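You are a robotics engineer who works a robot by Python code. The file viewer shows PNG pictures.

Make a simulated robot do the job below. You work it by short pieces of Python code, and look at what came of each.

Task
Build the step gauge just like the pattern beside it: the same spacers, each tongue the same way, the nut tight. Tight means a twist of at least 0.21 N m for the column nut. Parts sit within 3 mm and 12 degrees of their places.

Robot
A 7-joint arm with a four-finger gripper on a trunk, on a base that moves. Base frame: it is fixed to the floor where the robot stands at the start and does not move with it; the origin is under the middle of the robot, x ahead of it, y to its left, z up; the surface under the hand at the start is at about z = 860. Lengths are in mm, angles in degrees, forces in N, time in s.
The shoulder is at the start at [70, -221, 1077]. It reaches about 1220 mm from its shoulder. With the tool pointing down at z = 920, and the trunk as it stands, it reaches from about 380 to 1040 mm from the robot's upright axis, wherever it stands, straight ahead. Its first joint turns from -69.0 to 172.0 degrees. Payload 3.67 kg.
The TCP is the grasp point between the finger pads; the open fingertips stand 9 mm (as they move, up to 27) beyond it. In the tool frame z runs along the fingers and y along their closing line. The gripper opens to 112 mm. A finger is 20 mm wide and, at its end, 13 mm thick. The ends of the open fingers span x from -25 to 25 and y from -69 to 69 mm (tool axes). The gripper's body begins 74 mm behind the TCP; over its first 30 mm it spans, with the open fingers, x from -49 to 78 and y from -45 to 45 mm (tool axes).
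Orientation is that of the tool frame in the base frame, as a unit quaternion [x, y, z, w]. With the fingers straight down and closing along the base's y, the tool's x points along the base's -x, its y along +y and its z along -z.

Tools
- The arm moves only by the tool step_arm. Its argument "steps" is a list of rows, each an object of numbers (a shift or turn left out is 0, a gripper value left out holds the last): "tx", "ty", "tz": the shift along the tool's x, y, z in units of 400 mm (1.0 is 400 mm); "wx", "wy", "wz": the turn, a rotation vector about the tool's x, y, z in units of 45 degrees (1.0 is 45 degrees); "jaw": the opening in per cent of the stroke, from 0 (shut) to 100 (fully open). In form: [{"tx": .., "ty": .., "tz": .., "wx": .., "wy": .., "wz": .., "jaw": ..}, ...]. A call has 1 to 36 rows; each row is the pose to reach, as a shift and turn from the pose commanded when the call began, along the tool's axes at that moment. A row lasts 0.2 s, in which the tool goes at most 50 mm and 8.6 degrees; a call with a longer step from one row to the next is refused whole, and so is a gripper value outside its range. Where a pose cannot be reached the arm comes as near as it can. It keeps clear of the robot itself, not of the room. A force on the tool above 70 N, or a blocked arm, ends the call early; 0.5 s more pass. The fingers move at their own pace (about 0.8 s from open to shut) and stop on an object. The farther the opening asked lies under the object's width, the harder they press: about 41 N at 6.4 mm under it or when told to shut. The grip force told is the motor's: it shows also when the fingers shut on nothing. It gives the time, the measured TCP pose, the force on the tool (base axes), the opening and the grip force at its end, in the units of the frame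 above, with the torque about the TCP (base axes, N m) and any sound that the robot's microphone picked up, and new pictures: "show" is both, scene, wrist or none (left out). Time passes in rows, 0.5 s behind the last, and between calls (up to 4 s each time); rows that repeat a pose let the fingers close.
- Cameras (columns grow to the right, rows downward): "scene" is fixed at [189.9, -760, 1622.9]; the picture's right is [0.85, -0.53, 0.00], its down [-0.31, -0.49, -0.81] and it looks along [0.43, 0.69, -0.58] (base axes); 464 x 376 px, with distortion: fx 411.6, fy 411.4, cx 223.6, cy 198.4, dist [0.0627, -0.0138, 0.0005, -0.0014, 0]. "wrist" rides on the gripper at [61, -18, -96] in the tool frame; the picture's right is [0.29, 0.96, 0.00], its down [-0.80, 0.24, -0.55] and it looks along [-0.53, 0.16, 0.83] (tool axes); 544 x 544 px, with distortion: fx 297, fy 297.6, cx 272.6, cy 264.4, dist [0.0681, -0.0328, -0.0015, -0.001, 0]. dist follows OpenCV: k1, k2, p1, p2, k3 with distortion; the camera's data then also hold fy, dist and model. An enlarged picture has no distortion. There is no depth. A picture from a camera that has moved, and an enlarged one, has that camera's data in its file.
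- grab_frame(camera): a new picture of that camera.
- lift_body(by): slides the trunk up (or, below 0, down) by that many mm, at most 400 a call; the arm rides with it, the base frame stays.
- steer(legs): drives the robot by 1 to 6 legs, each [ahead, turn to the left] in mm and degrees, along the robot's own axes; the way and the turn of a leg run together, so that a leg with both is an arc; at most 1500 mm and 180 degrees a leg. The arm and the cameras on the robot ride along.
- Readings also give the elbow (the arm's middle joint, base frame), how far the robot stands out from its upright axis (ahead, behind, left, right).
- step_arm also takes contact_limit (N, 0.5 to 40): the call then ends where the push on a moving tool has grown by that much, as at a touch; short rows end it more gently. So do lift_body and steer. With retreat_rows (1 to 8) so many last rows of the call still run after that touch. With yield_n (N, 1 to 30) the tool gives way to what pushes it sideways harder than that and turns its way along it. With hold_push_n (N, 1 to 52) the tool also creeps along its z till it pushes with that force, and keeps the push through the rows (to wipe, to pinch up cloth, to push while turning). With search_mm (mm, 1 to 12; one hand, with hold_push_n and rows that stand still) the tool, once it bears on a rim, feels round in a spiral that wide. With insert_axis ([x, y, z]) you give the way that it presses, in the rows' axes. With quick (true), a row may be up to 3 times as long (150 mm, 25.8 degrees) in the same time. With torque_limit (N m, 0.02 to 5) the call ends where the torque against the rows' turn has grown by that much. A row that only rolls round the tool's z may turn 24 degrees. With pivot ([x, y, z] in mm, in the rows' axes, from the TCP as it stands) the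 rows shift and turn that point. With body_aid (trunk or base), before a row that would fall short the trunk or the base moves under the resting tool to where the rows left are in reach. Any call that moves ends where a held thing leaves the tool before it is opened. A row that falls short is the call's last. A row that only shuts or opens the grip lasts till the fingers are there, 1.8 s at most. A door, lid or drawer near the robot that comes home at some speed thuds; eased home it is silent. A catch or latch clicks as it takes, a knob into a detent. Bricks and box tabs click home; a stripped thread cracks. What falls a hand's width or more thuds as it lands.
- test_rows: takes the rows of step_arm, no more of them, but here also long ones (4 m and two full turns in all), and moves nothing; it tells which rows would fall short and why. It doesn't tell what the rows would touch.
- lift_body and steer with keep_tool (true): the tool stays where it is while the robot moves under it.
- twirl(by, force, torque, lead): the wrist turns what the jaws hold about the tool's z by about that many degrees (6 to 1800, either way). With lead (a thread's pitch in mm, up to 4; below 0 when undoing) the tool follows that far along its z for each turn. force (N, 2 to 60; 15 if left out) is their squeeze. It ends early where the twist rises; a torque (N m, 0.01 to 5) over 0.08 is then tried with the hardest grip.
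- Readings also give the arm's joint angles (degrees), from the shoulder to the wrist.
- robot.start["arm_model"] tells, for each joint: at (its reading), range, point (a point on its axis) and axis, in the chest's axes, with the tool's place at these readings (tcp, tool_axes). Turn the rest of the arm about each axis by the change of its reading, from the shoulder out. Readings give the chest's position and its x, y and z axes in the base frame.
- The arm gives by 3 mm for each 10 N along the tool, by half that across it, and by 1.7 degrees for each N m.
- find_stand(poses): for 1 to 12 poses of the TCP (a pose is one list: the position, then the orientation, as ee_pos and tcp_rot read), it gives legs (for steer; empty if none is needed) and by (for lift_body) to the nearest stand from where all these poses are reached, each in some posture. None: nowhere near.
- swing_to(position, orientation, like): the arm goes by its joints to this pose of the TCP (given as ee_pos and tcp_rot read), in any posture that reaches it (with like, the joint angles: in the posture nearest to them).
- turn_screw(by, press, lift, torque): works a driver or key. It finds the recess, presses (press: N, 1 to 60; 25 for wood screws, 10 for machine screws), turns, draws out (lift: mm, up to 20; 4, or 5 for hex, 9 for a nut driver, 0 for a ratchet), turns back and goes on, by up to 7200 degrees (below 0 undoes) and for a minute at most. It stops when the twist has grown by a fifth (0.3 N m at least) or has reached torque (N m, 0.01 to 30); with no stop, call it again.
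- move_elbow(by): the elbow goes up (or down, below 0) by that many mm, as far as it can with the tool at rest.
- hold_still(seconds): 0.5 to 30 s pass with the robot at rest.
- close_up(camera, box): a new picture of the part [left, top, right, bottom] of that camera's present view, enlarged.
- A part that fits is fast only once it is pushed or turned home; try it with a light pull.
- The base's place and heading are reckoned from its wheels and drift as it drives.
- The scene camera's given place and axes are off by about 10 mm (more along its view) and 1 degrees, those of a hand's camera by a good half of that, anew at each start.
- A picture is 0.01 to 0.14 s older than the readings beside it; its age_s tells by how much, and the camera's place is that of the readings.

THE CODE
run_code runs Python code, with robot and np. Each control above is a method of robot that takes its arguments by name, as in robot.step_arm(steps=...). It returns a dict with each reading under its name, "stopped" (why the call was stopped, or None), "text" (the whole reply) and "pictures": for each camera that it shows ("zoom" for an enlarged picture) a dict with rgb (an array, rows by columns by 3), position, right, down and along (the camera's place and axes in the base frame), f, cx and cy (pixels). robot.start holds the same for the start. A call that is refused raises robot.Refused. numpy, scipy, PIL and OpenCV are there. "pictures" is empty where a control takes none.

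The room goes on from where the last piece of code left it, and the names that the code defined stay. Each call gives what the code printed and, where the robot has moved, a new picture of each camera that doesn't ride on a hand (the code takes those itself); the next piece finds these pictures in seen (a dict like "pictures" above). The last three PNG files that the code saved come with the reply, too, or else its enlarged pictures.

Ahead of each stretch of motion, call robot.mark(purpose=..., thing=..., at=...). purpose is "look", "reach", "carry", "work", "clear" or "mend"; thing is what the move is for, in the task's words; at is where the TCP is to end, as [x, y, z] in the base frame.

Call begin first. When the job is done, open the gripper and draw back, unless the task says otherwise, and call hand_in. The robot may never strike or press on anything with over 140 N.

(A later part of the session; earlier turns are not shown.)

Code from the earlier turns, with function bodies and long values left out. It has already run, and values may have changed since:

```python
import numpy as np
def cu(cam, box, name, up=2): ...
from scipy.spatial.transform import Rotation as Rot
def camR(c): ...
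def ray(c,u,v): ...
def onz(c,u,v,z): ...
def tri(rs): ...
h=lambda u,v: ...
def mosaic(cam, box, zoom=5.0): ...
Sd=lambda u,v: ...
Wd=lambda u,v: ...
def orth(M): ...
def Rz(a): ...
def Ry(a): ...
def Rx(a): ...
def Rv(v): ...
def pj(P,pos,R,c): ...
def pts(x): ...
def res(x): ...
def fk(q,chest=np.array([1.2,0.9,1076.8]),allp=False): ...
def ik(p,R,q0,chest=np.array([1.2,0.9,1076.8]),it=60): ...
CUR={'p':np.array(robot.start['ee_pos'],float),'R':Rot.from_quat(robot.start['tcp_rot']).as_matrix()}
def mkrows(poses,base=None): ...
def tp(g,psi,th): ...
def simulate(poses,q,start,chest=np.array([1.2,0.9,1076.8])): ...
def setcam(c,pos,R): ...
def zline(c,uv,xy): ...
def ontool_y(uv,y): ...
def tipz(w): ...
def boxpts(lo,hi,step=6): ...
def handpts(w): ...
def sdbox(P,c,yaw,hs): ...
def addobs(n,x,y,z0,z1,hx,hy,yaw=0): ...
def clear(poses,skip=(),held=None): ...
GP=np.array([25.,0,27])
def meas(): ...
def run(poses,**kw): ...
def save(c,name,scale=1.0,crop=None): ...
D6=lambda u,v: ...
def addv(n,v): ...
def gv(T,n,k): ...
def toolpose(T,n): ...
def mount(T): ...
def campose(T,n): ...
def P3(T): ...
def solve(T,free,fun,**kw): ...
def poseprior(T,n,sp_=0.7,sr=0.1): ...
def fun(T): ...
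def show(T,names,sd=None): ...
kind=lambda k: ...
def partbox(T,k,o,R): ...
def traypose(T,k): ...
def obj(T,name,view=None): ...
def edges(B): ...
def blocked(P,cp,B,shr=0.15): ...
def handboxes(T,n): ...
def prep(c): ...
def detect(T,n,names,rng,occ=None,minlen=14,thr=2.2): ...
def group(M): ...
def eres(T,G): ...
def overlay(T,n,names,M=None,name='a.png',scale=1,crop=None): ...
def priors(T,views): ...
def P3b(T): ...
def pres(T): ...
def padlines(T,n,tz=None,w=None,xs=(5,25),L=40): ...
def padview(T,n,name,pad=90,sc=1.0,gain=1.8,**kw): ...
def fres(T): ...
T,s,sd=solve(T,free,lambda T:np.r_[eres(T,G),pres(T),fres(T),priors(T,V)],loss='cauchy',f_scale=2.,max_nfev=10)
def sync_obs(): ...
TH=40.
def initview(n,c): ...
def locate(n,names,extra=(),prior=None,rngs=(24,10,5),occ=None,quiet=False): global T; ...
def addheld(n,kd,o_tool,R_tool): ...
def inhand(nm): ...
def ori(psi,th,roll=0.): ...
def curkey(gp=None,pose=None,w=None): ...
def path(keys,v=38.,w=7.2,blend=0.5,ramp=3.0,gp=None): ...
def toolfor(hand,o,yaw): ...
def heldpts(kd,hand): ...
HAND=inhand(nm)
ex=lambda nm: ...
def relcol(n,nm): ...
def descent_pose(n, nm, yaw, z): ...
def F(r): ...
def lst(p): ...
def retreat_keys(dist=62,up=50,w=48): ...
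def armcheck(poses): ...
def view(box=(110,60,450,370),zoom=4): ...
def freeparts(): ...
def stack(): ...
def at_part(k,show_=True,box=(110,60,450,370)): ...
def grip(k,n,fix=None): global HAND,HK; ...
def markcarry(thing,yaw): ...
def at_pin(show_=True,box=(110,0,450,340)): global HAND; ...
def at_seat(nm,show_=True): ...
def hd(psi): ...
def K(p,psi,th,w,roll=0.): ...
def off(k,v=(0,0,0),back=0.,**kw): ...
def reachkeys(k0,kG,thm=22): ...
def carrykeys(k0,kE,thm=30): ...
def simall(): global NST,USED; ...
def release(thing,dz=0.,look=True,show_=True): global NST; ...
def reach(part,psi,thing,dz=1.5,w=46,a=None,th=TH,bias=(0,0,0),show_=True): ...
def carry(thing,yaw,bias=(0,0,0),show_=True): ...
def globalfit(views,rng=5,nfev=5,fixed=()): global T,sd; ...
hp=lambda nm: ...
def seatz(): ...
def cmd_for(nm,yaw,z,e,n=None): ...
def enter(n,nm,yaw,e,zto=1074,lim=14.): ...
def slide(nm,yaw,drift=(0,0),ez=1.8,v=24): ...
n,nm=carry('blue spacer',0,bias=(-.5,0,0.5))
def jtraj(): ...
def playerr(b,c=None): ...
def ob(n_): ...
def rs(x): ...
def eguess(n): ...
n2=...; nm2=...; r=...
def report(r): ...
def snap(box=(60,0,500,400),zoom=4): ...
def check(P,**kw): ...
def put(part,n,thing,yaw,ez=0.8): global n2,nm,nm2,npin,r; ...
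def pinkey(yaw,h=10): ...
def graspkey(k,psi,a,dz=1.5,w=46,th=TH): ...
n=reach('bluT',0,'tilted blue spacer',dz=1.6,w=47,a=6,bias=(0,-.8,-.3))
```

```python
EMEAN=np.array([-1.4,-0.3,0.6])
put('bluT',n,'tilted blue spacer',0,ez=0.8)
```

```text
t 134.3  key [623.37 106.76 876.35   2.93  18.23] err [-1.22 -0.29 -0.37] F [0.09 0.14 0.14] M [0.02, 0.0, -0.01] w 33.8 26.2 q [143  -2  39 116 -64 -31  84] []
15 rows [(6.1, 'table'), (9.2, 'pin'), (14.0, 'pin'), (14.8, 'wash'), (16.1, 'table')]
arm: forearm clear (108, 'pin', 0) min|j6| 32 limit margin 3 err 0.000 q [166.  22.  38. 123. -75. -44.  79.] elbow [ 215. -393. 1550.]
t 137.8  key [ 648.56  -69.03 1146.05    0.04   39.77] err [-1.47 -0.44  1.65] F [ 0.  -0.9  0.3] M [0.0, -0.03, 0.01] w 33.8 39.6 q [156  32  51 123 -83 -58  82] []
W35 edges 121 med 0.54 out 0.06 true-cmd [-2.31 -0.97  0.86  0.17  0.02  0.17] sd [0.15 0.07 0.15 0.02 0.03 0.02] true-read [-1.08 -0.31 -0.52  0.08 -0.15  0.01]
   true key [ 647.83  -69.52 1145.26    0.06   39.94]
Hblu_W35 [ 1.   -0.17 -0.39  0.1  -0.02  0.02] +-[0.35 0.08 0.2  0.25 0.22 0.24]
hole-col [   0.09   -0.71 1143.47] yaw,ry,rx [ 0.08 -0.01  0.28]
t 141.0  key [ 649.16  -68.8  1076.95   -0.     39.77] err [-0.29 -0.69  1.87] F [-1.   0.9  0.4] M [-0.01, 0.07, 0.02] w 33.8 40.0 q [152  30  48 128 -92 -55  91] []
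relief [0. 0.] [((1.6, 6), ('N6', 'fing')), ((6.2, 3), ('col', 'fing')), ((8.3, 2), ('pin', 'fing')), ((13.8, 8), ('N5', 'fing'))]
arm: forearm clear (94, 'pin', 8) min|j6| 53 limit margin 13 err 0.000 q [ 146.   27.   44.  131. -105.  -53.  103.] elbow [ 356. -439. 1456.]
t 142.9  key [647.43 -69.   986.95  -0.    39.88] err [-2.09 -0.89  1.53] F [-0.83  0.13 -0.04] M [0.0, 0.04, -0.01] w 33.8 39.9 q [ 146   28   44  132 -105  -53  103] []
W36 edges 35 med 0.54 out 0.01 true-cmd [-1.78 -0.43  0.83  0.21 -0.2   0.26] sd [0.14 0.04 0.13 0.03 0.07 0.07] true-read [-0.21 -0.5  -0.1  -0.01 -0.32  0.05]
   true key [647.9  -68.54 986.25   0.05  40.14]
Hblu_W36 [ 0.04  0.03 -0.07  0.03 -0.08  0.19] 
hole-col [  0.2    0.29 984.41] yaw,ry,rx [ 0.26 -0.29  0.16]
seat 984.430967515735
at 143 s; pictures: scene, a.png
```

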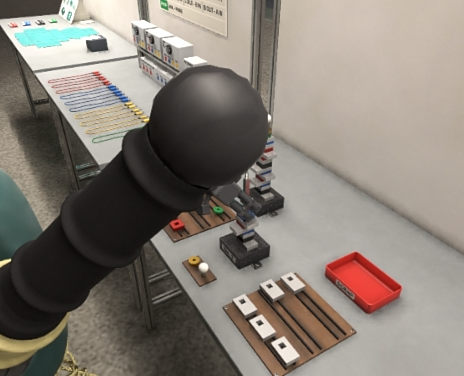

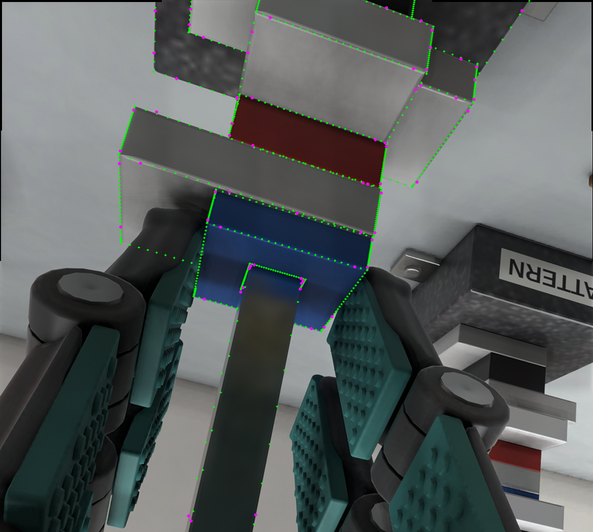

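```python
release('blue spacer',dz=0.5)
n=reach('t02',90,'fifth tongue',dz=3.2,w=47,bias=(0,0.2,0),show_=True)
```

```text
t 144.6  key [ 585.76  -67.03 1033.65    0.11   39.77] err [-1.69  0.88 -1.77] F [ 0.7 -0.4  0. ] M [-0.01, 0.02, 0.03] w 45.7 0.1 q [153  30  48 137 -98 -55 102] []
W37 edges 48 med 0.65 out 0.10 true-cmd [-2.24  0.58 -2.83  0.25 -0.22  0.19] sd [0.23 0.12 0.18 0.03 0.07 0.09] true-read [-0.65 -0.46 -0.6   0.08 -0.35 -0.1 ]
   true key [ 585.46  -67.26 1032.59   -0.03   40.17]
N7 [ 0.05  0.39 -1.11 -0.02] +-[0.32 0.06 0.23 0.2 ]
17 rows [(6.5, 't02'), (10.1, 'table'), (22.7, 't01'), (29.2, 'col'), (44.8, 'pin')]
arm: forearm clear (156, 'table', 16) min|j6| 50 limit margin 7 err 0.000 q [139.  87.  40. 120. -53. -68. -65.] elbow [ 121. -740. 1095.]
t 148.5  key [ 550.03 -383.28  876.25   88.9    40.02] err [-2.85 -2.32  0.24] F [-0.1  1.1 -0.3] M [-0.01, -0.01, -0.02] w 45.7 0.1 q [141  88  39 120 -53 -69 -65] []
W38 edges 32 med 0.26 out 0.02 true-cmd [-3.22 -1.29  0.03 -0.05  0.    0.08] sd [0.1  0.28 0.11 0.05 0.07 0.06] true-read [-0.64  0.43  0.32 -0.11  0.01 -0.05]
   true key [ 549.69 -382.3   876.04   88.88   39.95]
t02 moved [ 0.02  0.13  0.    0.    0.   -0.06]
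pad corner in the part frame [ -3.18 -13.74   3.2 ] rel. angles [90.14 40.1   0.07]
at 148 s; pictures: scene, b.png, a.png
```

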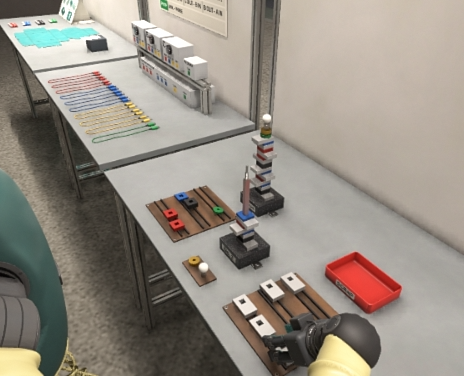

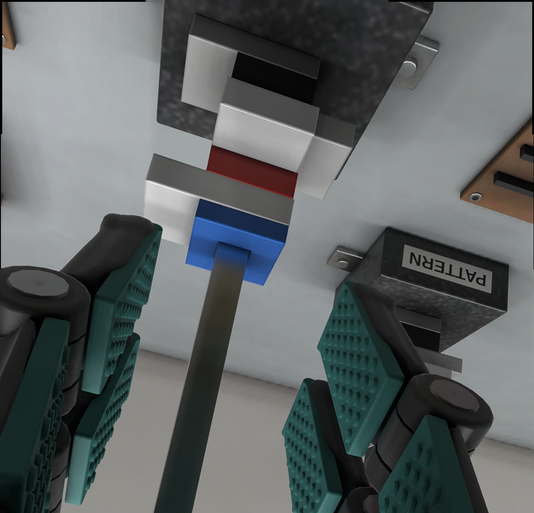

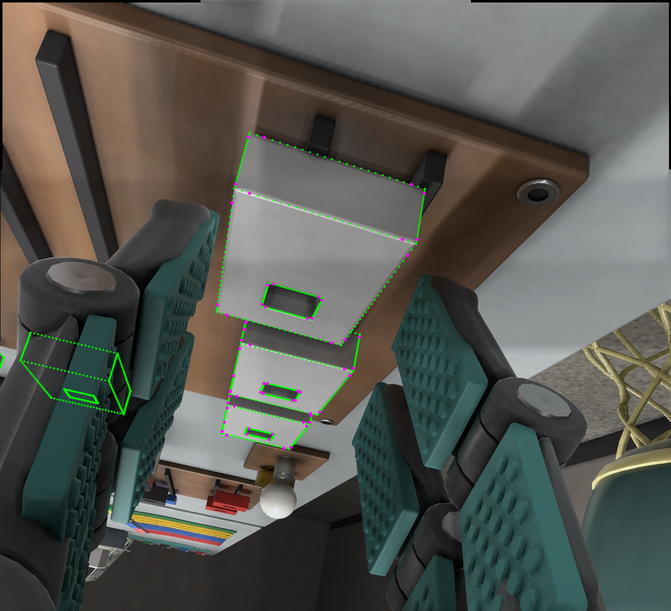

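```python
EMEAN=np.array([-1.7,-0.4,0.6])
put('t02',n,'fifth tongue',-90,ez=1.2)
```

```text
t 149.5  key [ 550.88 -381.23  876.54   88.87   40.1 ] err [-2.05 -0.32  0.54] F [ 0.18  0.02 -0.05] M [0.0, 0.02, -0.03] w 34.0 40.4 q [140  88  39 120 -53 -69 -65] []
18 rows [(9.2, 'pin'), (12.9, 'table'), (14.6, 't01'), (16.3, 'table'), (17.3, 'pin')]
arm: forearm clear (163, 'table', 0) min|j6| 54 limit margin 9 err 0.000 q [160.  29.  47. 124. -81. -54.  82.] elbow [ 254. -450. 1509.]
t 153.7  key [ 640.33  -68.24 1146.75   -0.03   39.88] err [-2.98  0.15  0.55] F [ 0.8 -0.2 -1.8] M [0.04, 0.01, 0.02] w 34.0 40.5 q [153  34  56 124 -85 -62  84] []
W39 edges 124 med 0.57 out 0.05 true-cmd [-3.03  0.47 -0.1   0.27 -0.13  0.2 ] sd [0.15 0.07 0.15 0.02 0.03 0.02] true-read [-0.16 -0.28 -0.66  0.06 -0.22  0.05]
   true key [ 640.5   -67.91 1146.09    0.09   40.23]
Ht_W39 [ 0.17 -0.61  0.44 -0.12  0.16  0.25] +-[0.09 0.25 0.13 0.15 0.23 0.15]
hole-col [  -1.85    0.93 1143.36] yaw,ry,rx [-89.66   0.42   0.01]
t 157.1  key [ 642.09  -69.05 1077.15   -0.33   39.99] err [-2.41 -0.28  0.69] F [-1.1  2.6 -0.6] M [0.04, 0.03, -0.01] w 34.0 39.9 q [150  32  52 128 -94 -59  91] []
relief [0.   0.54] [((2.2, 8), ('N7', 'fing')), ((6.2, 2), ('col', 'fing')), ((8.2, 1), ('pin', 'fing')), ((10.1, 6), ('N6', 'fing'))]
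arm: forearm clear (102, 'pin', 6) min|j6| 57 limit margin 12 err 0.000 q [ 144.   30.   48.  132. -105.  -57.  102.] elbow [ 363. -461. 1437.]
t 159.0  key [643.19 -68.52 994.35  -0.44  39.99] err [-1.31 -0.32  0.39] F [-2.72 -0.7  -0.74] M [-0.02, 0.07, -0.01] w 34.0 40.2 q [ 144   31   49  132 -105  -58  102] []
W40 edges 35 med 0.77 out 0.07 true-cmd [-2.21 -0.3   0.71  0.13 -0.23  0.09] sd [0.16 0.05 0.15 0.03 0.07 0.07] true-read [-0.87 -0.42  1.31  0.03 -0.41  0.01]
   true key [642.55 -68.47 994.66  -0.37  40.38]
Ht_W40 [ 0.03 -0.31 -0.13 -0.79 -0.15  0.04] 
hole-col [ -0.11   0.22 991.84] yaw,ry,rx [-90.07  -0.15  -0.63]
seat 992.4064434994409
at 159 s; pictures: scene, a.png
```

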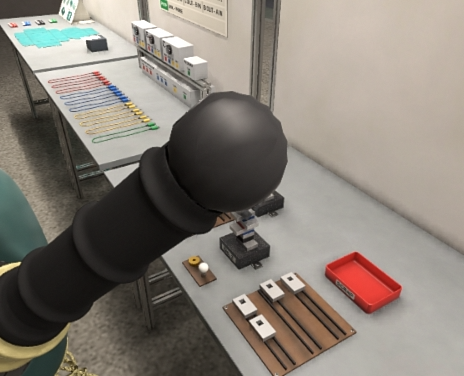

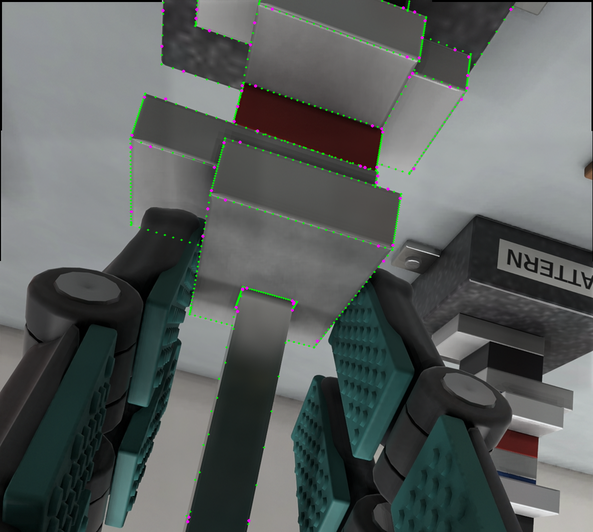

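```python
release('fifth tongue',dz=0.)
n=reach('blkB',0,'black spacer',dz=7.5,w=43.5,a=6,bias=(-1,0,-.6))
```

```text
t 160.7  key [ 579.99  -67.92 1042.95   -0.44   39.99] err [-2.51 -0.22 -1.01] F [-0.1  0.2 -0.3] M [0.04, -0.02, -0.03] w 45.7 0.0 q [150  33  53 137 -97 -60 100] []
W41 edges 47 med 0.91 out 0.12 true-cmd [-1.95 -0.5  -0.57  0.14  0.07  0.18] sd [0.26 0.11 0.14 0.03 0.09 0.07] true-read [-0.05 -1.36  0.21  0.05 -0.1   0.03]
   true key [ 580.63  -68.16 1043.38   -0.28   40.09]
N8 [ 0.16  0.51 -0.93  0.54] +-[0.34 0.1  0.24 0.19]
12 rows [(1.1, 'bluA'), (4.7, 'blkB'), (14.7, 'table'), (31.6, 'col'), (36.7, 'redB')]
arm: forearm clear (149, 'redB', 11) min|j6| 60 limit margin 7 err 0.000 q [ 132.   -3.   56.  117. -103.  -61.  126.] elbow [ 468. -161. 1409.]
Traceback (most recent call last):
  File "code54", line 3, in <module>
    n=reach('blkB',0,'black spacer',dz=7.5,w=43.5,a=6,bias=(-1,0,-.6))
  File "code31", line 15, in reach
    assert clear(P,skip=['table'])[0][0][0]>2.5
           ^^^^^^^^^^^^^^^^^^^^^^^^^^^^^^^^^^^^
AssertionError
at 161 s; pictures: scene, b.png
```

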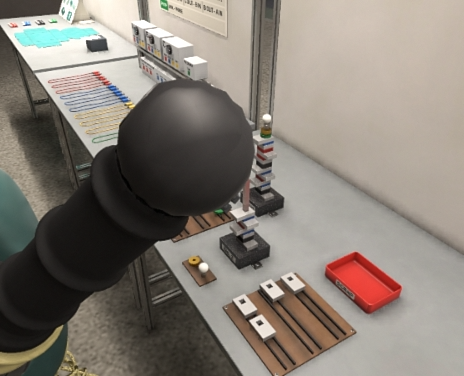

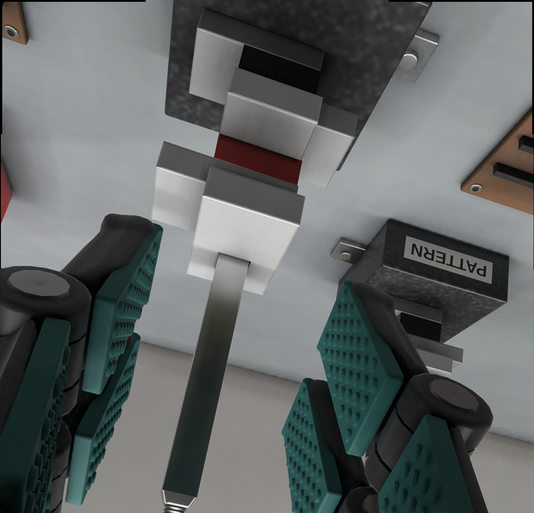

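```python
n=reach('blkB',0,'black spacer',dz=10,w=43,a=6,bias=(-1,0,-.6))
```

```text
12 rows [(2.9, 'bluA'), (4.4, 'blkB'), (17.2, 'table'), (31.6, 'col'), (38.6, 'redB')]
arm: forearm clear (151, 'redB', 11) min|j6| 60 limit margin 7 err 0.000 q [ 132.   -3.   56.  117. -103.  -61.  126.] elbow [ 466. -162. 1410.]
t 163.6  key [618.06 188.75 882.05  -3.52  39.92] err [-0.93  1.21 -1.18] F [-0.1 -0.2 -0.4] M [-0.02, -0.05, 0.01] w 43.8 0.0 q [ 132   -3   56  117 -103  -61  126] []
W42 edges 23 med 0.37 out 0.02 true-cmd [-0.2   0.59  0.09  0.03  0.13  0.17] sd [0.17 0.12 0.16 0.09 0.07 0.07] true-read [ 0.5  -0.23  1.05 -0.08  0.   -0.01]
   true key [618.76 188.1  883.31  -3.45  39.87]
blkB moved [0.2  0.06 0.   0.   0.   0.73]
pad corner in the part frame [-5.52  0.65 10.68] rel. angles [-0.55 39.97  0.02]
at 164 s; pictures: scene, a.png
```

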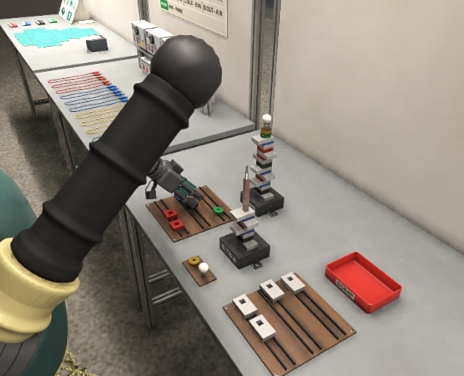

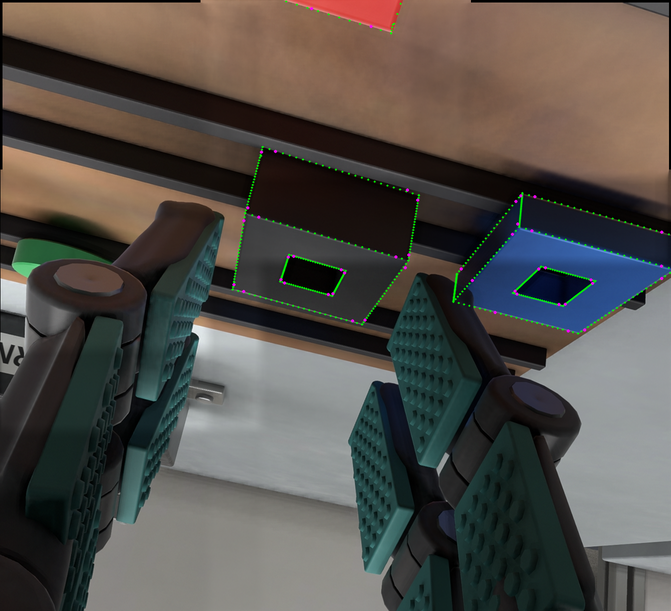

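```python
def put(part,n,thing,yaw,ez=0.8,fix=None):
    global r,nm,npin,n2,nm2
    grip(part,n,fix)
    npin,nm=carry(thing,yaw,bias=EMEAN,show_=False)
    d=gv(T,nm,6); B=obj(T,nm,npin); o=B['o'][:2]-gv(T,'b',2)
    assert np.abs(d[:3]).max()<2.0 and np.abs(d[3:]).max()<3 and np.abs(o).max()<3.5,(d,o)
    r=enter(npin,nm,yaw,eguess(npin),lim=18.)
    assert not r['stopped'] and np.linalg.norm(F(r))<14
    r=slide(nm,yaw,ez=ez); n2,nm2=at_seat(nm)
CUR['w']=39.5
EMEAN=np.array([-1.8,-0.3,0.4])
hp=lambda nm:(lambda T:gv(T,nm,6)/([1.,1.,1.5,1.5,1.5,.6]))
put('blkB',n,'black spacer',0,ez=1.0,fix=np.array([0,-0.7,-4.2]))
```

```text
t 164.7  key [617.23 187.52 879.65  -3.47  39.87] err [-1.73  0.61  0.62] F [-0.05  0.12  0.46] M [-0.03, 0.04, -0.02] w 33.8 40.0 q [ 132   -3   56  117 -104  -61  126] []
16 rows [(9.4, 'pin'), (11.3, 'bluA'), (12.7, 'table'), (18.3, 'pin'), (19.3, 'bluA')]
arm: forearm clear (153, 'redB', 0) min|j6| 61 limit margin 20 err 0.000 q [149.  36.  60. 123. -87. -66.  83.] elbow [ 315. -498. 1446.]
t 168.3  key [ 651.33  -70.21 1150.25   -0.32   39.88] err [-0.42 -1.64  0.57] F [ 0.4 -0.7 -0.4] M [-0.01, 0.02, 0.01] w 33.8 40.1 q [148  36  60 123 -87 -66  83] []
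W43 edges 125 med 0.53 out 0.06 true-cmd [-0.5  -0.92  0.29  0.26 -0.04 -0.06] sd [0.15 0.06 0.14 0.02 0.03 0.02] true-read [-0.67  0.33 -0.51  0.11 -0.12  0.15]
   true key [ 651.33  -69.41 1149.98   -0.17   40.01]
Hblk_W43 [ 0.11 -0.17 -0.41 -0.13  0.15  0.1 ] +-[0.29 0.11 0.16 0.27 0.23 0.31]
hole-col [   1.44   -0.59 1143.09] yaw,ry,rx [-0.07  0.11  0.13]
t 171.6  key [ 651.06  -67.85 1083.66   -0.4    39.62] err [0.29 0.51 3.12] F [-3.1 -5.2  2.9] M [-0.16, 0.05, 0.02] w 33.8 40.5 q [145  35  57 127 -94 -64  89] []
relief [-0.61 -0.93] [((6.5, 7), ('N8', 'fing')), ((7.0, 7), ('col', 'fing')), ((9.0, 2), ('pin', 'fing')), ((14.7, 7), ('pin', 'body'))]
arm: forearm clear (104, 'pin', 5) min|j6| 62 limit margin 14 err 0.000 q [ 140.   34.   54.  130. -104.  -62.   97.] elbow [ 371. -488. 1409.]
t 173.3  key [ 650.03  -68.01 1009.65   -0.32   39.88] err [-0.29  1.14 -0.83] F [ 0.11 -0.32 -0.48] M [-0.02, 0.0, 0.02] w 33.8 39.8 q [ 140   34   54  130 -104  -62   98] []
W44 edges 29 med 0.35 out 0.02 true-cmd [-0.62  0.84  0.49  0.08  0.3  -0.07] sd [0.17 0.04 0.14 0.04 0.1  0.06] true-read [-0.41 -0.9   0.86 -0.03  0.11 -0.01]
   true key [ 649.64  -68.34 1010.97   -0.25   39.8 ]
Hblk_W44 [ 0.11  0.03 -0.07  0.12 -0.02  0.1 ] 
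hole-col [  -0.15    0.47 1003.99] yaw,ry,rx [-0.05  0.3   0.07]
seat 1004.5957612410336
at 173 s; pictures: scene, a.png
```

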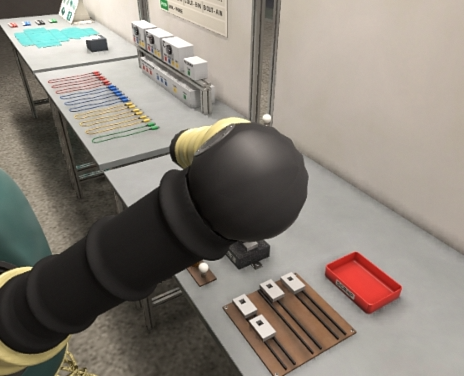

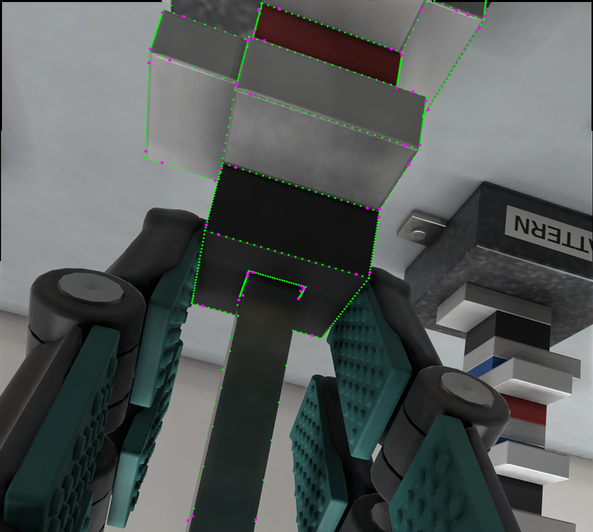

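```python
release('black spacer',dz=0.)
n=reach('t01',90,'sixth tongue',dz=2.8,w=47,bias=(-2,0,-.2),show_=False)
```

```text
t 174.9  key [ 587.29  -68.47 1060.24   -0.11   40.13] err [-1.19  0.54 -0.23] F [-0.5 -0.3 -0.3] M [0.04, -0.03, 0.02] w 45.7 0.1 q [148  36  57 136 -96 -65  97] []
W45 edges 56 med 0.66 out 0.09 true-cmd [-1.41 -1.1   0.26  0.09 -0.16  0.14] sd [0.25 0.11 0.18 0.03 0.06 0.08] true-read [-0.3  -1.69  0.43  0.04 -0.12  0.08]
   true key [ 587.15  -70.09 1060.73   -0.04   40.26]
N9 [ 0.24  0.43 -1.09  0.01] +-[0.36 0.06 0.26 0.2 ]
18 rows [(4.5, 't01'), (10.0, 'table'), (22.7, 't00'), (28.1, 'col'), (31.5, 'pin')]
arm: forearm clear (156, 'table', 17) min|j6| 60 limit margin 9 err 0.000 q [125.  83.  53. 125. -54. -62. -59.] elbow [ 159. -734. 1111.]
t 178.9  key [ 547.62 -310.38  875.45   90.13   40.02] err [-0.19 -0.22 -0.38] F [ 0.5 -0.4  0.2] M [-0.01, 0.03, 0.0] w 46.7 0.0 q [126  82  52 125 -54 -62 -60] []
W46 edges 26 med 0.35 out 0.02 true-cmd [ 0.75 -0.96  0.53 -0.1   0.19  0.09] sd [0.17 0.36 0.12 0.09 0.08 0.14] true-read [ 0.31 -0.68  0.66 -0.1   0.05 -0.18]
   true key [ 548.52 -311.2   876.36   89.99   39.9 ]
t01 moved [-0.12 -0.33  0.    0.    0.   -0.17]
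pad corner in the part frame [  2.81 -12.69   3.48] rel. angles [90.26 40.06  0.49]
at 179 s; pictures: scene, b.png
```

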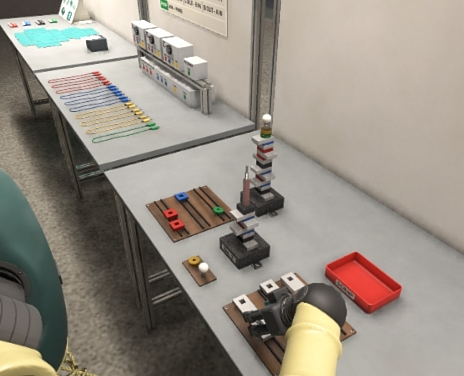

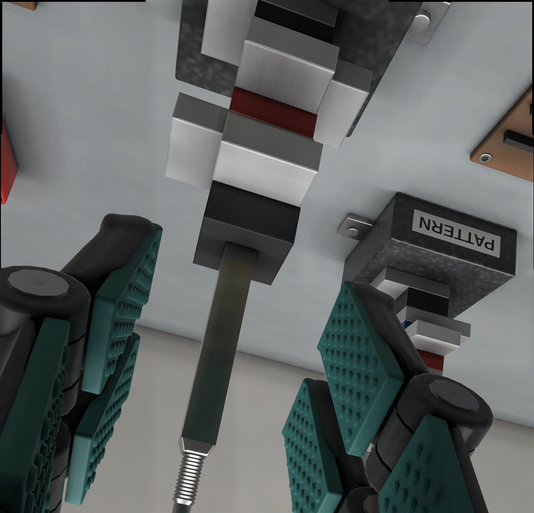

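```python
hp=lambda nm:(lambda T:gv(T,nm,6)/[.6,.7,.7,1.5,.6,.6])
EMEAN=np.array([-0.3,-0.2,0.5])
put('t01',n,'sixth tongue',180,ez=1.2)
```

```text
t 179.4  key [ 547.72 -310.68  875.05   90.13   40.02] err [-0.09 -0.52 -0.78] F [ 0.19 -0.05  0.3 ] M [-0.02, 0.05, 0.01] w 34.2 28.4 q [126  83  52 125 -54 -62 -59] []
31 rows [(9.3, 'pin'), (12.4, 'table'), (14.9, 't00'), (16.1, 'table'), (18.1, 'pin')]
arm: forearm clear (162, 'table', 0) min|j6| 62 limit margin 13 err 0.000 q [151.   5.  42.  97. -50. -97. 142.] elbow [ 343. -240. 1522.]
would fall short: row 30, 31 (row 30: joint 6, 7 at its end (1 is at the shoulder); short by 2.0 mm and 49.0 degrees; another posture of the arm reaches the last pose; with body_aid the robot looks for a place from which the rows are in reach)
Traceback (most recent call last):
  File "code58", line 4, in <module>
    put('t01',n,'sixth tongue',180,ez=1.2)
    ~~~^^^^^^^^^^^^^^^^^^^^^^^^^^^^^^^^^^^
  File "code56", line 5, in put
    npin,nm=carry(thing,yaw,bias=EMEAN,show_=False)
            ~~~~~^^^^^^^^^^^^^^^^^^^^^^^^^^^^^^^^^^
  File "code32", line 5, in carry
    ks,bl=carrykeys(k0,kE); P=path(ks,blend=bl); hp_=heldpts(HK,HAND); check(P,held=hp_)
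                                                                       ~~~~~^^^^^^^^^^^^
  File "code44", line 9, in check
    if t!='every row is in reach': print(t); raise RuntimeError('reach')
                                             ^^^^^^^^^^^^^^^^^^^^^^^^^^^
RuntimeError: reach
at 179 s; pictures: scene
```

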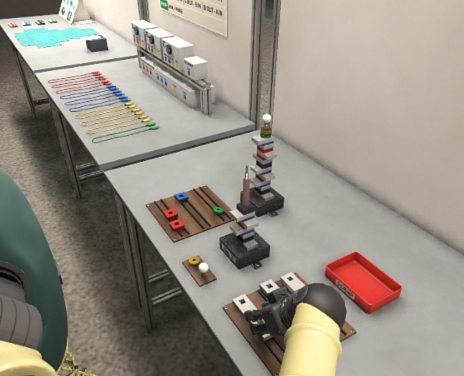

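```python
k0=curkey(); kE=off(pinkey(180),-EMEAN); w=k0[5]; hp_=heldpts(HK,HAND); print(kE)
cands={}
for nm_,m1,m2,toph in [('a',K([583,-230,1150],45,30,w),K([630,-115,1200],-40,30,w),42),
 ('b',K([600,-230,1130],40,15,w),K([640,-110,1190],-45,20,w),36),
 ('c',K([600,-230,1130],40,35,w),K([610,-80,1180],-45,38,w),36),
 ('d',K([560,-200,1100],40,25,w),K([590,-40,1180],-50,30,w),36),
 ('e',K([640,-230,1130],40,25,w),K([670,-110,1190],-40,30,w),36)]:
    ks=[k0,off(k0,(0,0,120),psi=k0[3]-8),m1,m2,off(kE,(0,0,toph)),kE]; P=path(ks,blend=[(.75,.5),.5,.5,(.5,.8)]); cands[nm_]=P
    print(nm_,len(P),clear(P[3:-3],held=hp_)[:2]); armcheck(P); print('   ',robot.test_rows(steps=mkrows(P))['text'])
```

```text
[ 655.8   -56.07 1146.6   -90.11   40.06   26.5     0.  ]
a 31 [((45.8, 24), ('pin', 'held')), ((50.0, 24), ('pin', 'fing'))]
arm: forearm clear (162, 'table', 0) min|j6| 62 limit margin 13 err 0.000 q [151.   5.  42.  97. -50. -97. 142.] elbow [ 344. -241. 1521.]
    would fall short: row 30, 31 (row 30: joint 6, 7 at its end (1 is at the shoulder); short by 2.0 mm and 49.0 degrees; another posture of the arm reaches the last pose; with body_aid the robot looks for a place from which the rows are in reach)
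b 31 [((40.9, 24), ('pin', 'held')), ((45.7, 24), ('pin', 'fing'))]
arm: forearm clear (162, 'table', 0) min|j6| 62 limit margin 13 err 0.000 q [154.   2.  38.  97. -47. -94. 139.] elbow [ 325. -215. 1533.]
    would fall short: row 30, 31 (row 30: joint 6, 7 at its end (1 is at the shoulder); short by 2.0 mm and 50.0 degrees; another posture of the arm reaches the last pose; with body_aid the robot looks for a place from which the rows are in reach)
c 30 [((40.2, 23), ('pin', 'held')), ((44.4, 23), ('pin', 'fing'))]
arm: forearm clear (162, 'table', 0) min|j6| 62 limit margin 15 err 0.000 q [ 149.    7.   46.   97.  -53. -100.  144.] elbow [ 359. -260. 1510.]
    would fall short: row 29, 30 (row 29: joint 6, 7 at its end (1 is at the shoulder); short by 2.0 mm and 49.0 degrees; another posture of the arm reaches the last pose; with body_aid the robot looks for a place from which the rows are in reach)
d 31 [((36.9, 17), ('pin', 'held')), ((46.3, 24), ('pin', 'fing'))]
arm: forearm clear (162, 'table', 0) min|j6| 62 limit margin 13 err 0.000 q [152.   4.  41.  97. -49. -96. 142.] elbow [ 338. -233. 1525.]
    would fall short: row 30, 31 (row 30: joint 6, 7 at its end (1 is at the shoulder); short by 2.0 mm and 49.0 degrees; another posture of the arm reaches the last pose; with body_aid the robot looks for a place from which the rows are in reach)
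e 31 [((40.7, 24), ('pin', 'held')), ((45.1, 24), ('pin', 'fing'))]
arm: forearm clear (162, 'table', 0) min|j6| 62 limit margin 15 err 0.000 q [152.   4.  41.  97. -49. -96. 141.] elbow [ 337. -232. 1526.]
    would fall short: row 30, 31 (row 30: joint 6, 7 at its end (1 is at the shoulder); short by 1.0 mm and 50.0 degrees; another posture of the arm reaches the last pose; with body_aid the robot looks for a place from which the rows are in reach)
at 179 s; pictures: scene
```

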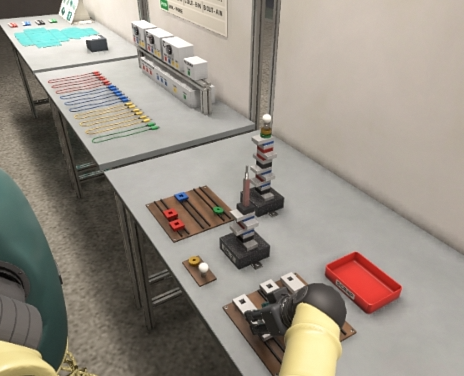

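```python
def mkrows(poses,base=None):
    p0,R0=(CUR['p'],CUR['R']) if base is None else base
    rows=[]; wp=np.zeros(3)
    for ps in poses:
        p,R=ps[0],ps[1]
        t=R0.T@(np.array(p)-p0)/400; w=np.degrees(Rot.from_matrix(R0.T@R).as_rotvec()); a=np.linalg.norm(w)
        if a>90 and np.linalg.norm(w*(1-360/a)-wp)<np.linalg.norm(w-wp): w=w*(1-360/a)
        wp=w; w=w/45
        d=dict(tx=float(t[0]),ty=float(t[1]),tz=float(t[2]),wx=float(w[0]),wy=float(w[1]),wz=float(w[2]))
        if len(ps)>2 and ps[2] is not None: d['jaw']=float(np.clip(ps[2]/112*100,0,100))
        rows.append(d)
    return rows
print(mkrows(cands['a'])[-3:]); print(robot.test_rows(steps=mkrows(cands['a']))['text'])
```

```text
[{'tx': -0.9496679339192888, 'ty': -0.26663784518275907, 'tz': -0.16536274696129347, 'wx': 2.539029333836233, 'wy': 0.00014857294888543014, 'wz': 3.0413675108427047, 'jaw': 23.660714285714285}, {'tx': -0.9252591265555731, 'ty': -0.2687058274787264, 'tz': -0.12749750028720064, 'wx': 2.5729416493038055, 'wy': -7.963068121832862e-09, 'wz': 3.0630830769539985, 'jaw': 23.660714285714285}, {'tx': -0.9153089175379641, 'ty': -0.2687058274787264, 'tz': -0.11563930294340174, 'wx': 2.5729416493038055, 'wy': -7.963068121832862e-09, 'wz': 3.0630830769539985, 'jaw': 23.660714285714285}]
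every row is in reach
at 179 s; pictures: scene
```

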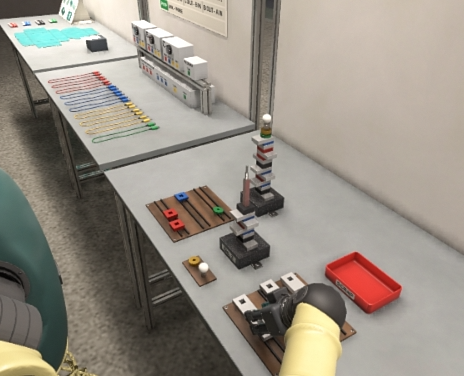

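```python
def carry(thing,yaw,bias=(0,0,0),show_=True):
    k0=curkey(); kE=off(pinkey(yaw),-np.array(bias,float))
    if abs(kE[3]-k0[3])>200: kE[3]-=360*np.sign(kE[3]-k0[3])
    kE[3]=max(kE[3],k0[3]-179.4)
    ks,bl=carrykeys(k0,kE); P=path(ks,blend=bl); hp_=heldpts(HK,HAND); check(P,held=hp_)
    assert clear(P,skip=['table'],held=hp_)[0][0][0]>3
    markcarry(thing,yaw); r=run(P); assert not r['stopped'] and r['grip_width']>32
    return at_pin(show_)
def put2(thing,yaw,ez=0.8,zto=1074):
    global r,nm,npin,n2,nm2
    npin,nm=carry(thing,yaw,bias=EMEAN,show_=False)
    d=gv(T,nm,6); B=obj(T,nm,npin); o=B['o'][:2]-gv(T,'b',2)
    assert np.abs(d[:3]).max()<2.0 and np.abs(d[3:]).max()<3 and np.abs(o).max()<3.5,(d,o)
    if seatz()>1052:
        r=enter(npin,nm,yaw,eguess(npin),lim=18.,zto=seatz()-0.5)
    else:
        r=enter(npin,nm,yaw,eguess(npin),lim=18.,zto=max(zto,seatz()+35))
        assert not r['stopped'] and np.linalg.norm(F(r))<14
        r=slide(nm,yaw,ez=ez)
    n2,nm2=at_seat(nm)
def put(part,n,thing,yaw,ez=0.8,fix=None):
    grip(part,n,fix); put2(thing,yaw,ez)
put2('sixth tongue',180,ez=1.0)
```

```text
31 rows [(9.3, 'pin'), (12.4, 'table'), (14.9, 't00'), (16.1, 'table'), (18.0, 'pin')]
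arm: forearm clear (162, 'table', 0) min|j6| 62 limit margin 13 err 0.000 q [151.   5.  42.  97. -50. -97. 142.] elbow [ 343. -241. 1522.]
t 186.1  key [ 654.99  -54.98 1146.34  -89.36   40.28] err [-0.72  1.23 -0.26] F [-0.2 -0.3 -1.2] M [-0.02, 0.02, -0.01] w 34.2 40.6 q [150   6  44  98 -51 -98 143] []
W47 edges 53 med 0.36 out 0.09 true-cmd [-1.16  0.44 -0.12  0.04  0.08  0.14] sd [0.09 0.22 0.27 0.03 0.03 0.03] true-read [-0.82 -1.66  0.56  0.22 -0.02 -0.  ]
   true key [ 654.59  -55.61 1146.49  -89.36   40.02]
Ht_W47 [ 0.37 -0.23  0.37 -0.23 -0.3  -0.56] +-[0.1  0.27 0.14 0.21 0.3  0.17]
hole-col [  -1.12    0.89 1143.35] yaw,ry,rx [-179.91   -0.38   -0.26]
t 189.3  key [ 654.39  -56.25 1074.04  -89.45   40.38] err [-2.04  0.39 -2.82] F [ 1.6 -0.2 -2. ] M [0.01, -0.03, 0.0] w 34.2 40.0 q [147   5  42 102 -53 -92 148] []
relief [0.39 0.  ] [((2.7, 7), ('N9', 'fing')), ((5.9, 7), ('col', 'fing')), ((8.0, 0), ('pin', 'fing')), ((18.4, 5), ('N8', 'fing'))]
arm: forearm clear (87, 'pattern', 5) min|j6| 88 limit margin 21 err 0.000 q [144.   4.  41. 103. -54. -88. 151.] elbow [ 396. -230. 1484.]
t 191.1  key [ 655.26  -54.88 1021.54  -89.56   40.13] err [-1.53  1.59 -1.06] F [-1.36 -0.61 -1.14] M [0.0, 0.1, -0.04] w 34.2 40.2 q [144   4  41 104 -54 -88 151] []
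W48 edges 49 med 0.49 out 0.05 true-cmd [-0.7   0.61  0.44  0.21 -0.06  0.11] sd [0.06 0.16 0.17 0.03 0.04 0.03] true-read [ 0.06 -0.49  1.37  0.09 -0.14  0.01]
   true key [ 656.17  -55.84 1023.04  -89.51   40.09]
Ht_W48 [ 0.21 -0.1  -0.14 -0.58 -0.25 -0.37] 
hole-col [   0.24    0.76 1019.77] yaw,ry,rx [179.56  -0.16  -0.78]
seat 1020.5150632725056
at 191 s; pictures: scene, a.png
```

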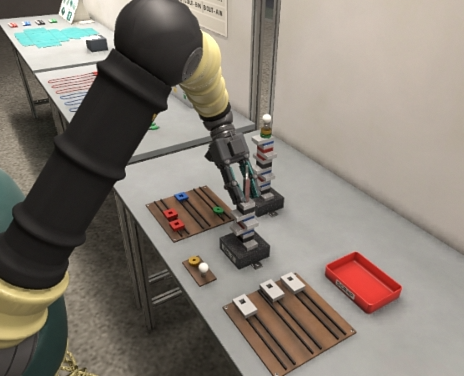

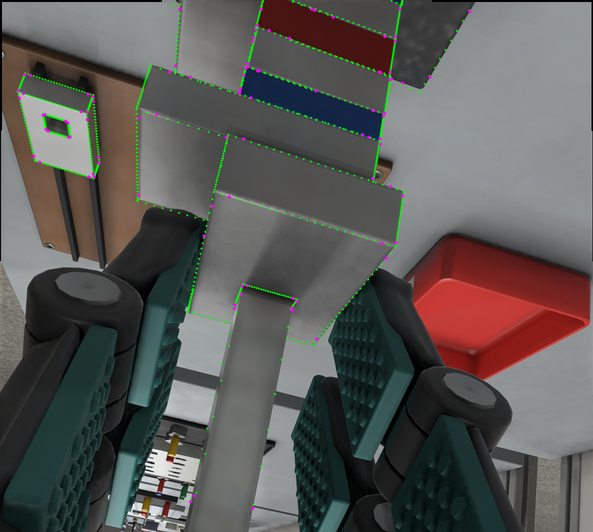

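```python
release('sixth tongue',dz=0.)
n=reach('redB',0,'red spacer',dz=3,w=44.5,a=6,bias=(-.3,-.2,-.3))
```

```text
t 192.8  key [ 654.57    5.57 1072.64  -89.43   40.2 ] err [-1.73  0.09  0.04] F [-0.1  0.4 -0.6] M [0.04, 0.0, 0.01] w 45.5 0.1 q [145   0  45  97 -50 -94 149] []
W49 edges 75 med 0.69 out 0.08 true-cmd [-0.18 -1.    0.65  0.14  0.1   0.02] sd [0.08 0.19 0.21 0.03 0.03 0.03] true-read [ 0.57 -0.74  0.01  0.05 -0.07 -0.12]
   true key [ 656.19    4.51 1073.25  -89.61   40.16]
N10 [ 0.41 -0.09 -2.11 -0.15] +-[0.07 0.3  0.24 0.13]
17 rows [(5.0, 'redB'), (5.3, 'redA'), (10.1, 'table'), (36.0, 'col'), (38.2, 'bluA')]
arm: forearm clear (118, 'pattern', 0) min|j6| 57 limit margin 17 err 0.000 q [ 139.   -6.   56.  127. -105.  -57.  135.] elbow [ 423. -137. 1451.]
t 196.7  key [540.19 169.86 877.04  -0.15  40.13] err [-0.55 -1.19  0.99] F [-0.4  1.1  0.2] M [0.02, 0.0, 0.0] w 44.4 0.1 q [ 139   -6   56  127 -105  -58  135] []
W50 edges 23 med 0.38 out 0.00 true-cmd [ 0.37 -1.08  0.82 -0.01 -0.16  0.1 ] sd [0.24 0.1  0.13 0.07 0.07 0.12] true-read [ 1.18 -0.54 -0.15  0.03  0.    0.08]
   true key [541.12 170.   876.87  -0.01  40.16]
redB moved [-0.4   0.04  0.    0.    0.    0.16]
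pad corner in the part frame [-4.82 -0.92  4.13] rel. angles [-0.06 40.   -0.01]
at 197 s; pictures: scene, b.png, a.png
```

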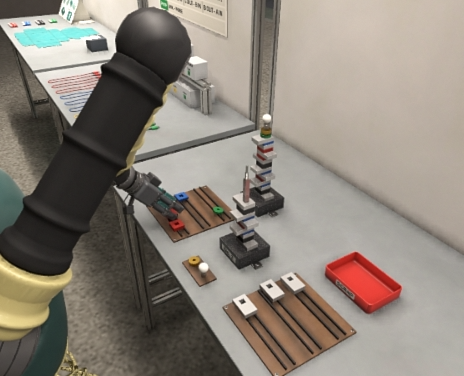

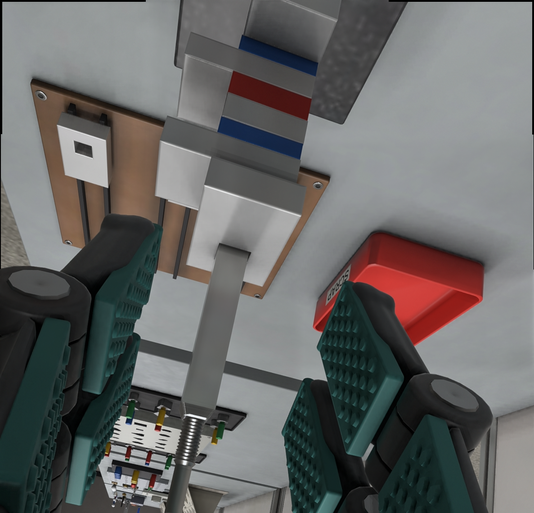

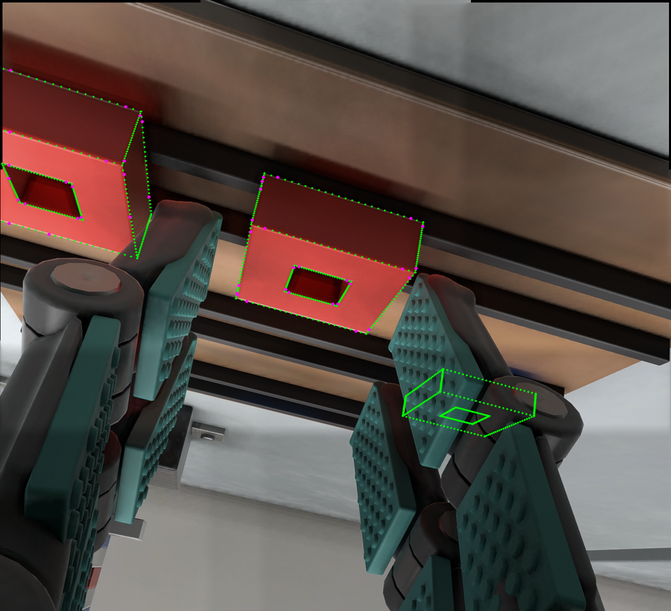

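```python
EMEAN=np.array([-1.0,-0.4,0.4])
put('redB',n,'red spacer',0,ez=0.8)
```

```text
t 197.2  key [540.29 169.86 877.04  -0.15  40.13] err [-0.45 -1.19  0.99] F [-0.05  0.04  0.12] M [0.0, -0.04, -0.01] w 34.1 26.0 q [ 139   -6   56  127 -105  -58  135] []
17 rows [(9.4, 'pin'), (11.7, 'table'), (14.4, 'redA'), (16.0, 'table'), (16.2, 'pin')]
arm: forearm clear (176, 'table', 0) min|j6| 58 limit margin 16 err 0.000 q [152.  34.  56. 123. -86. -63.  83.] elbow [ 300. -487. 1462.]
t 201.2  key [ 651.69  -69.54 1147.54   -0.15   40.13] err [-0.06 -0.93  0.22] F [-0.1  0.  -0.1] M [-0.02, 0.02, 0.03] w 34.1 40.3 q [151  34  56 123 -86 -63  83] []
W51 edges 129 med 0.60 out 0.07 true-cmd [-0.2  -0.66 -0.1   0.05 -0.31  0.06] sd [0.17 0.06 0.14 0.02 0.03 0.02] true-read [-0.56 -0.4  -0.33  0.07 -0.16  0.02]
   true key [ 651.66  -69.2  1147.22   -0.05   40.31]
Hred_W51 [ 0.51 -0.05 -0.23  0.6   0.36  0.23] +-[0.3  0.08 0.17 0.25 0.22 0.24]
hole-col [   1.53   -0.28 1142.89] yaw,ry,rx [0.19 0.05 0.65]
t 204.5  key [ 650.43  -67.07 1080.34   -0.21   40.35] err [-0.34  1.44  2.19] F [ 2.7 -3.6  1.6] M [-0.13, -0.08, 0.0] w 34.1 39.8 q [149  32  53 128 -94 -60  91] []
relief [ 0.56 -0.69] [((4.4, 4), ('N10', 'fing')), ((6.6, 3), ('col', 'fing')), ((8.4, 2), ('pin', 'fing')), ((15.6, 4), ('N9', 'fing'))]
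arm: forearm clear (118, 'pin', 6) min|j6| 59 limit margin 15 err 0.000 q [ 146.   32.   51.  129. -100.  -59.   96.] elbow [ 346. -471. 1443.]
t 206.0  key [ 650.33  -69.54 1036.64   -0.13   40.35] err [-0.99 -0.47  1.  ] F [1.44 0.42 0.69] M [0.03, -0.07, -0.01] w 34.1 40.0 q [ 146   32   51  130 -100  -59   96] []
W52 edges 30 med 0.74 out 0.23 true-cmd [-1.43 -0.23  1.48 -0.02 -0.21  0.03] sd [0.15 0.06 0.1  0.04 0.11 0.12] true-read [-0.18 -0.49  0.48 -0.01 -0.07 -0.21]
   true key [ 649.93  -69.26 1037.12   -0.35   40.42]
Hred_W52 [ 0.07  0.06 -0.09  0.03  0.    0.16] 
hole-col [  -0.12   -0.37 1032.71] yaw,ry,rx [ 0.04 -0.05 -0.01]
seat 1032.1076610006314
at 206 s; pictures: scene, a.png
```

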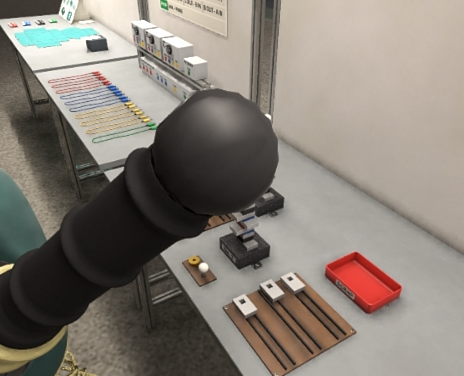

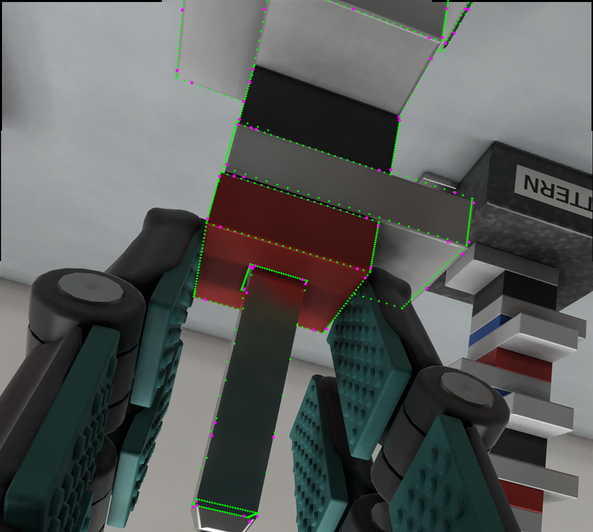

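```python
release('red spacer',dz=0.)
n=reach('t20',90,'seventh tongue',dz=2.8,w=43,bias=(-0.9,0,0),show_=False)
```

```text
t 207.6  key [ 589.43  -67.07 1085.84   -0.09   40.35] err [0.11 1.53 0.2 ] F [ 0.2  0.7 -0.4] M [0.04, 0.0, 0.01] w 45.6 0.1 q [152  34  55 134 -92 -62  94] []
W53 edges 49 med 0.70 out 0.09 true-cmd [ 0.94  0.52 -0.44  0.03 -0.17  0.39] sd [0.25 0.09 0.18 0.03 0.06 0.06] true-read [ 0.46 -0.63 -0.28 -0.06  0.    0.04]
   true key [ 590.28  -68.1  1085.2     0.01   40.38]
N11 [ 1.03 -0.26 -2.73  0.33] +-[0.54 0.08 0.38 0.23]
18 rows [(3.6, 't20'), (6.8, 't10'), (9.6, 'table'), (30.1, 'pin'), (32.4, 'col')]
arm: forearm clear (143, 'scrap', 17) min|j6| 55 limit margin 10 err 0.000 q [113.  64.  61. 110. -48. -55. -61.] elbow [ 313. -674. 1164.]
t 211.5  key [ 684.   -238.73  874.55   89.85   39.95] err [-2.16  1.7  -1.08] F [ 0.1  0.  -0.3] M [-0.01, -0.02, 0.0] w 43.4 0.0 q [114  64  60 110 -48 -55 -61] []
W54 edges 18 med 0.17 out 0.00 true-cmd [-0.91  0.97 -0.25  0.02  0.24  0.13] sd [0.13 0.19 0.11 0.07 0.07 0.08] true-read [ 0.68 -0.16  1.02  0.02 -0.02  0.02]
   true key [ 685.29 -239.42  875.37   89.92   40.02]
t20 moved [ 0.16 -0.07  0.    0.    0.    0.17]
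pad corner in the part frame [ -0.36 -10.96   2.5 ] rel. angles [89.97 40.24  0.29]
at 212 s; pictures: scene, b.png
```

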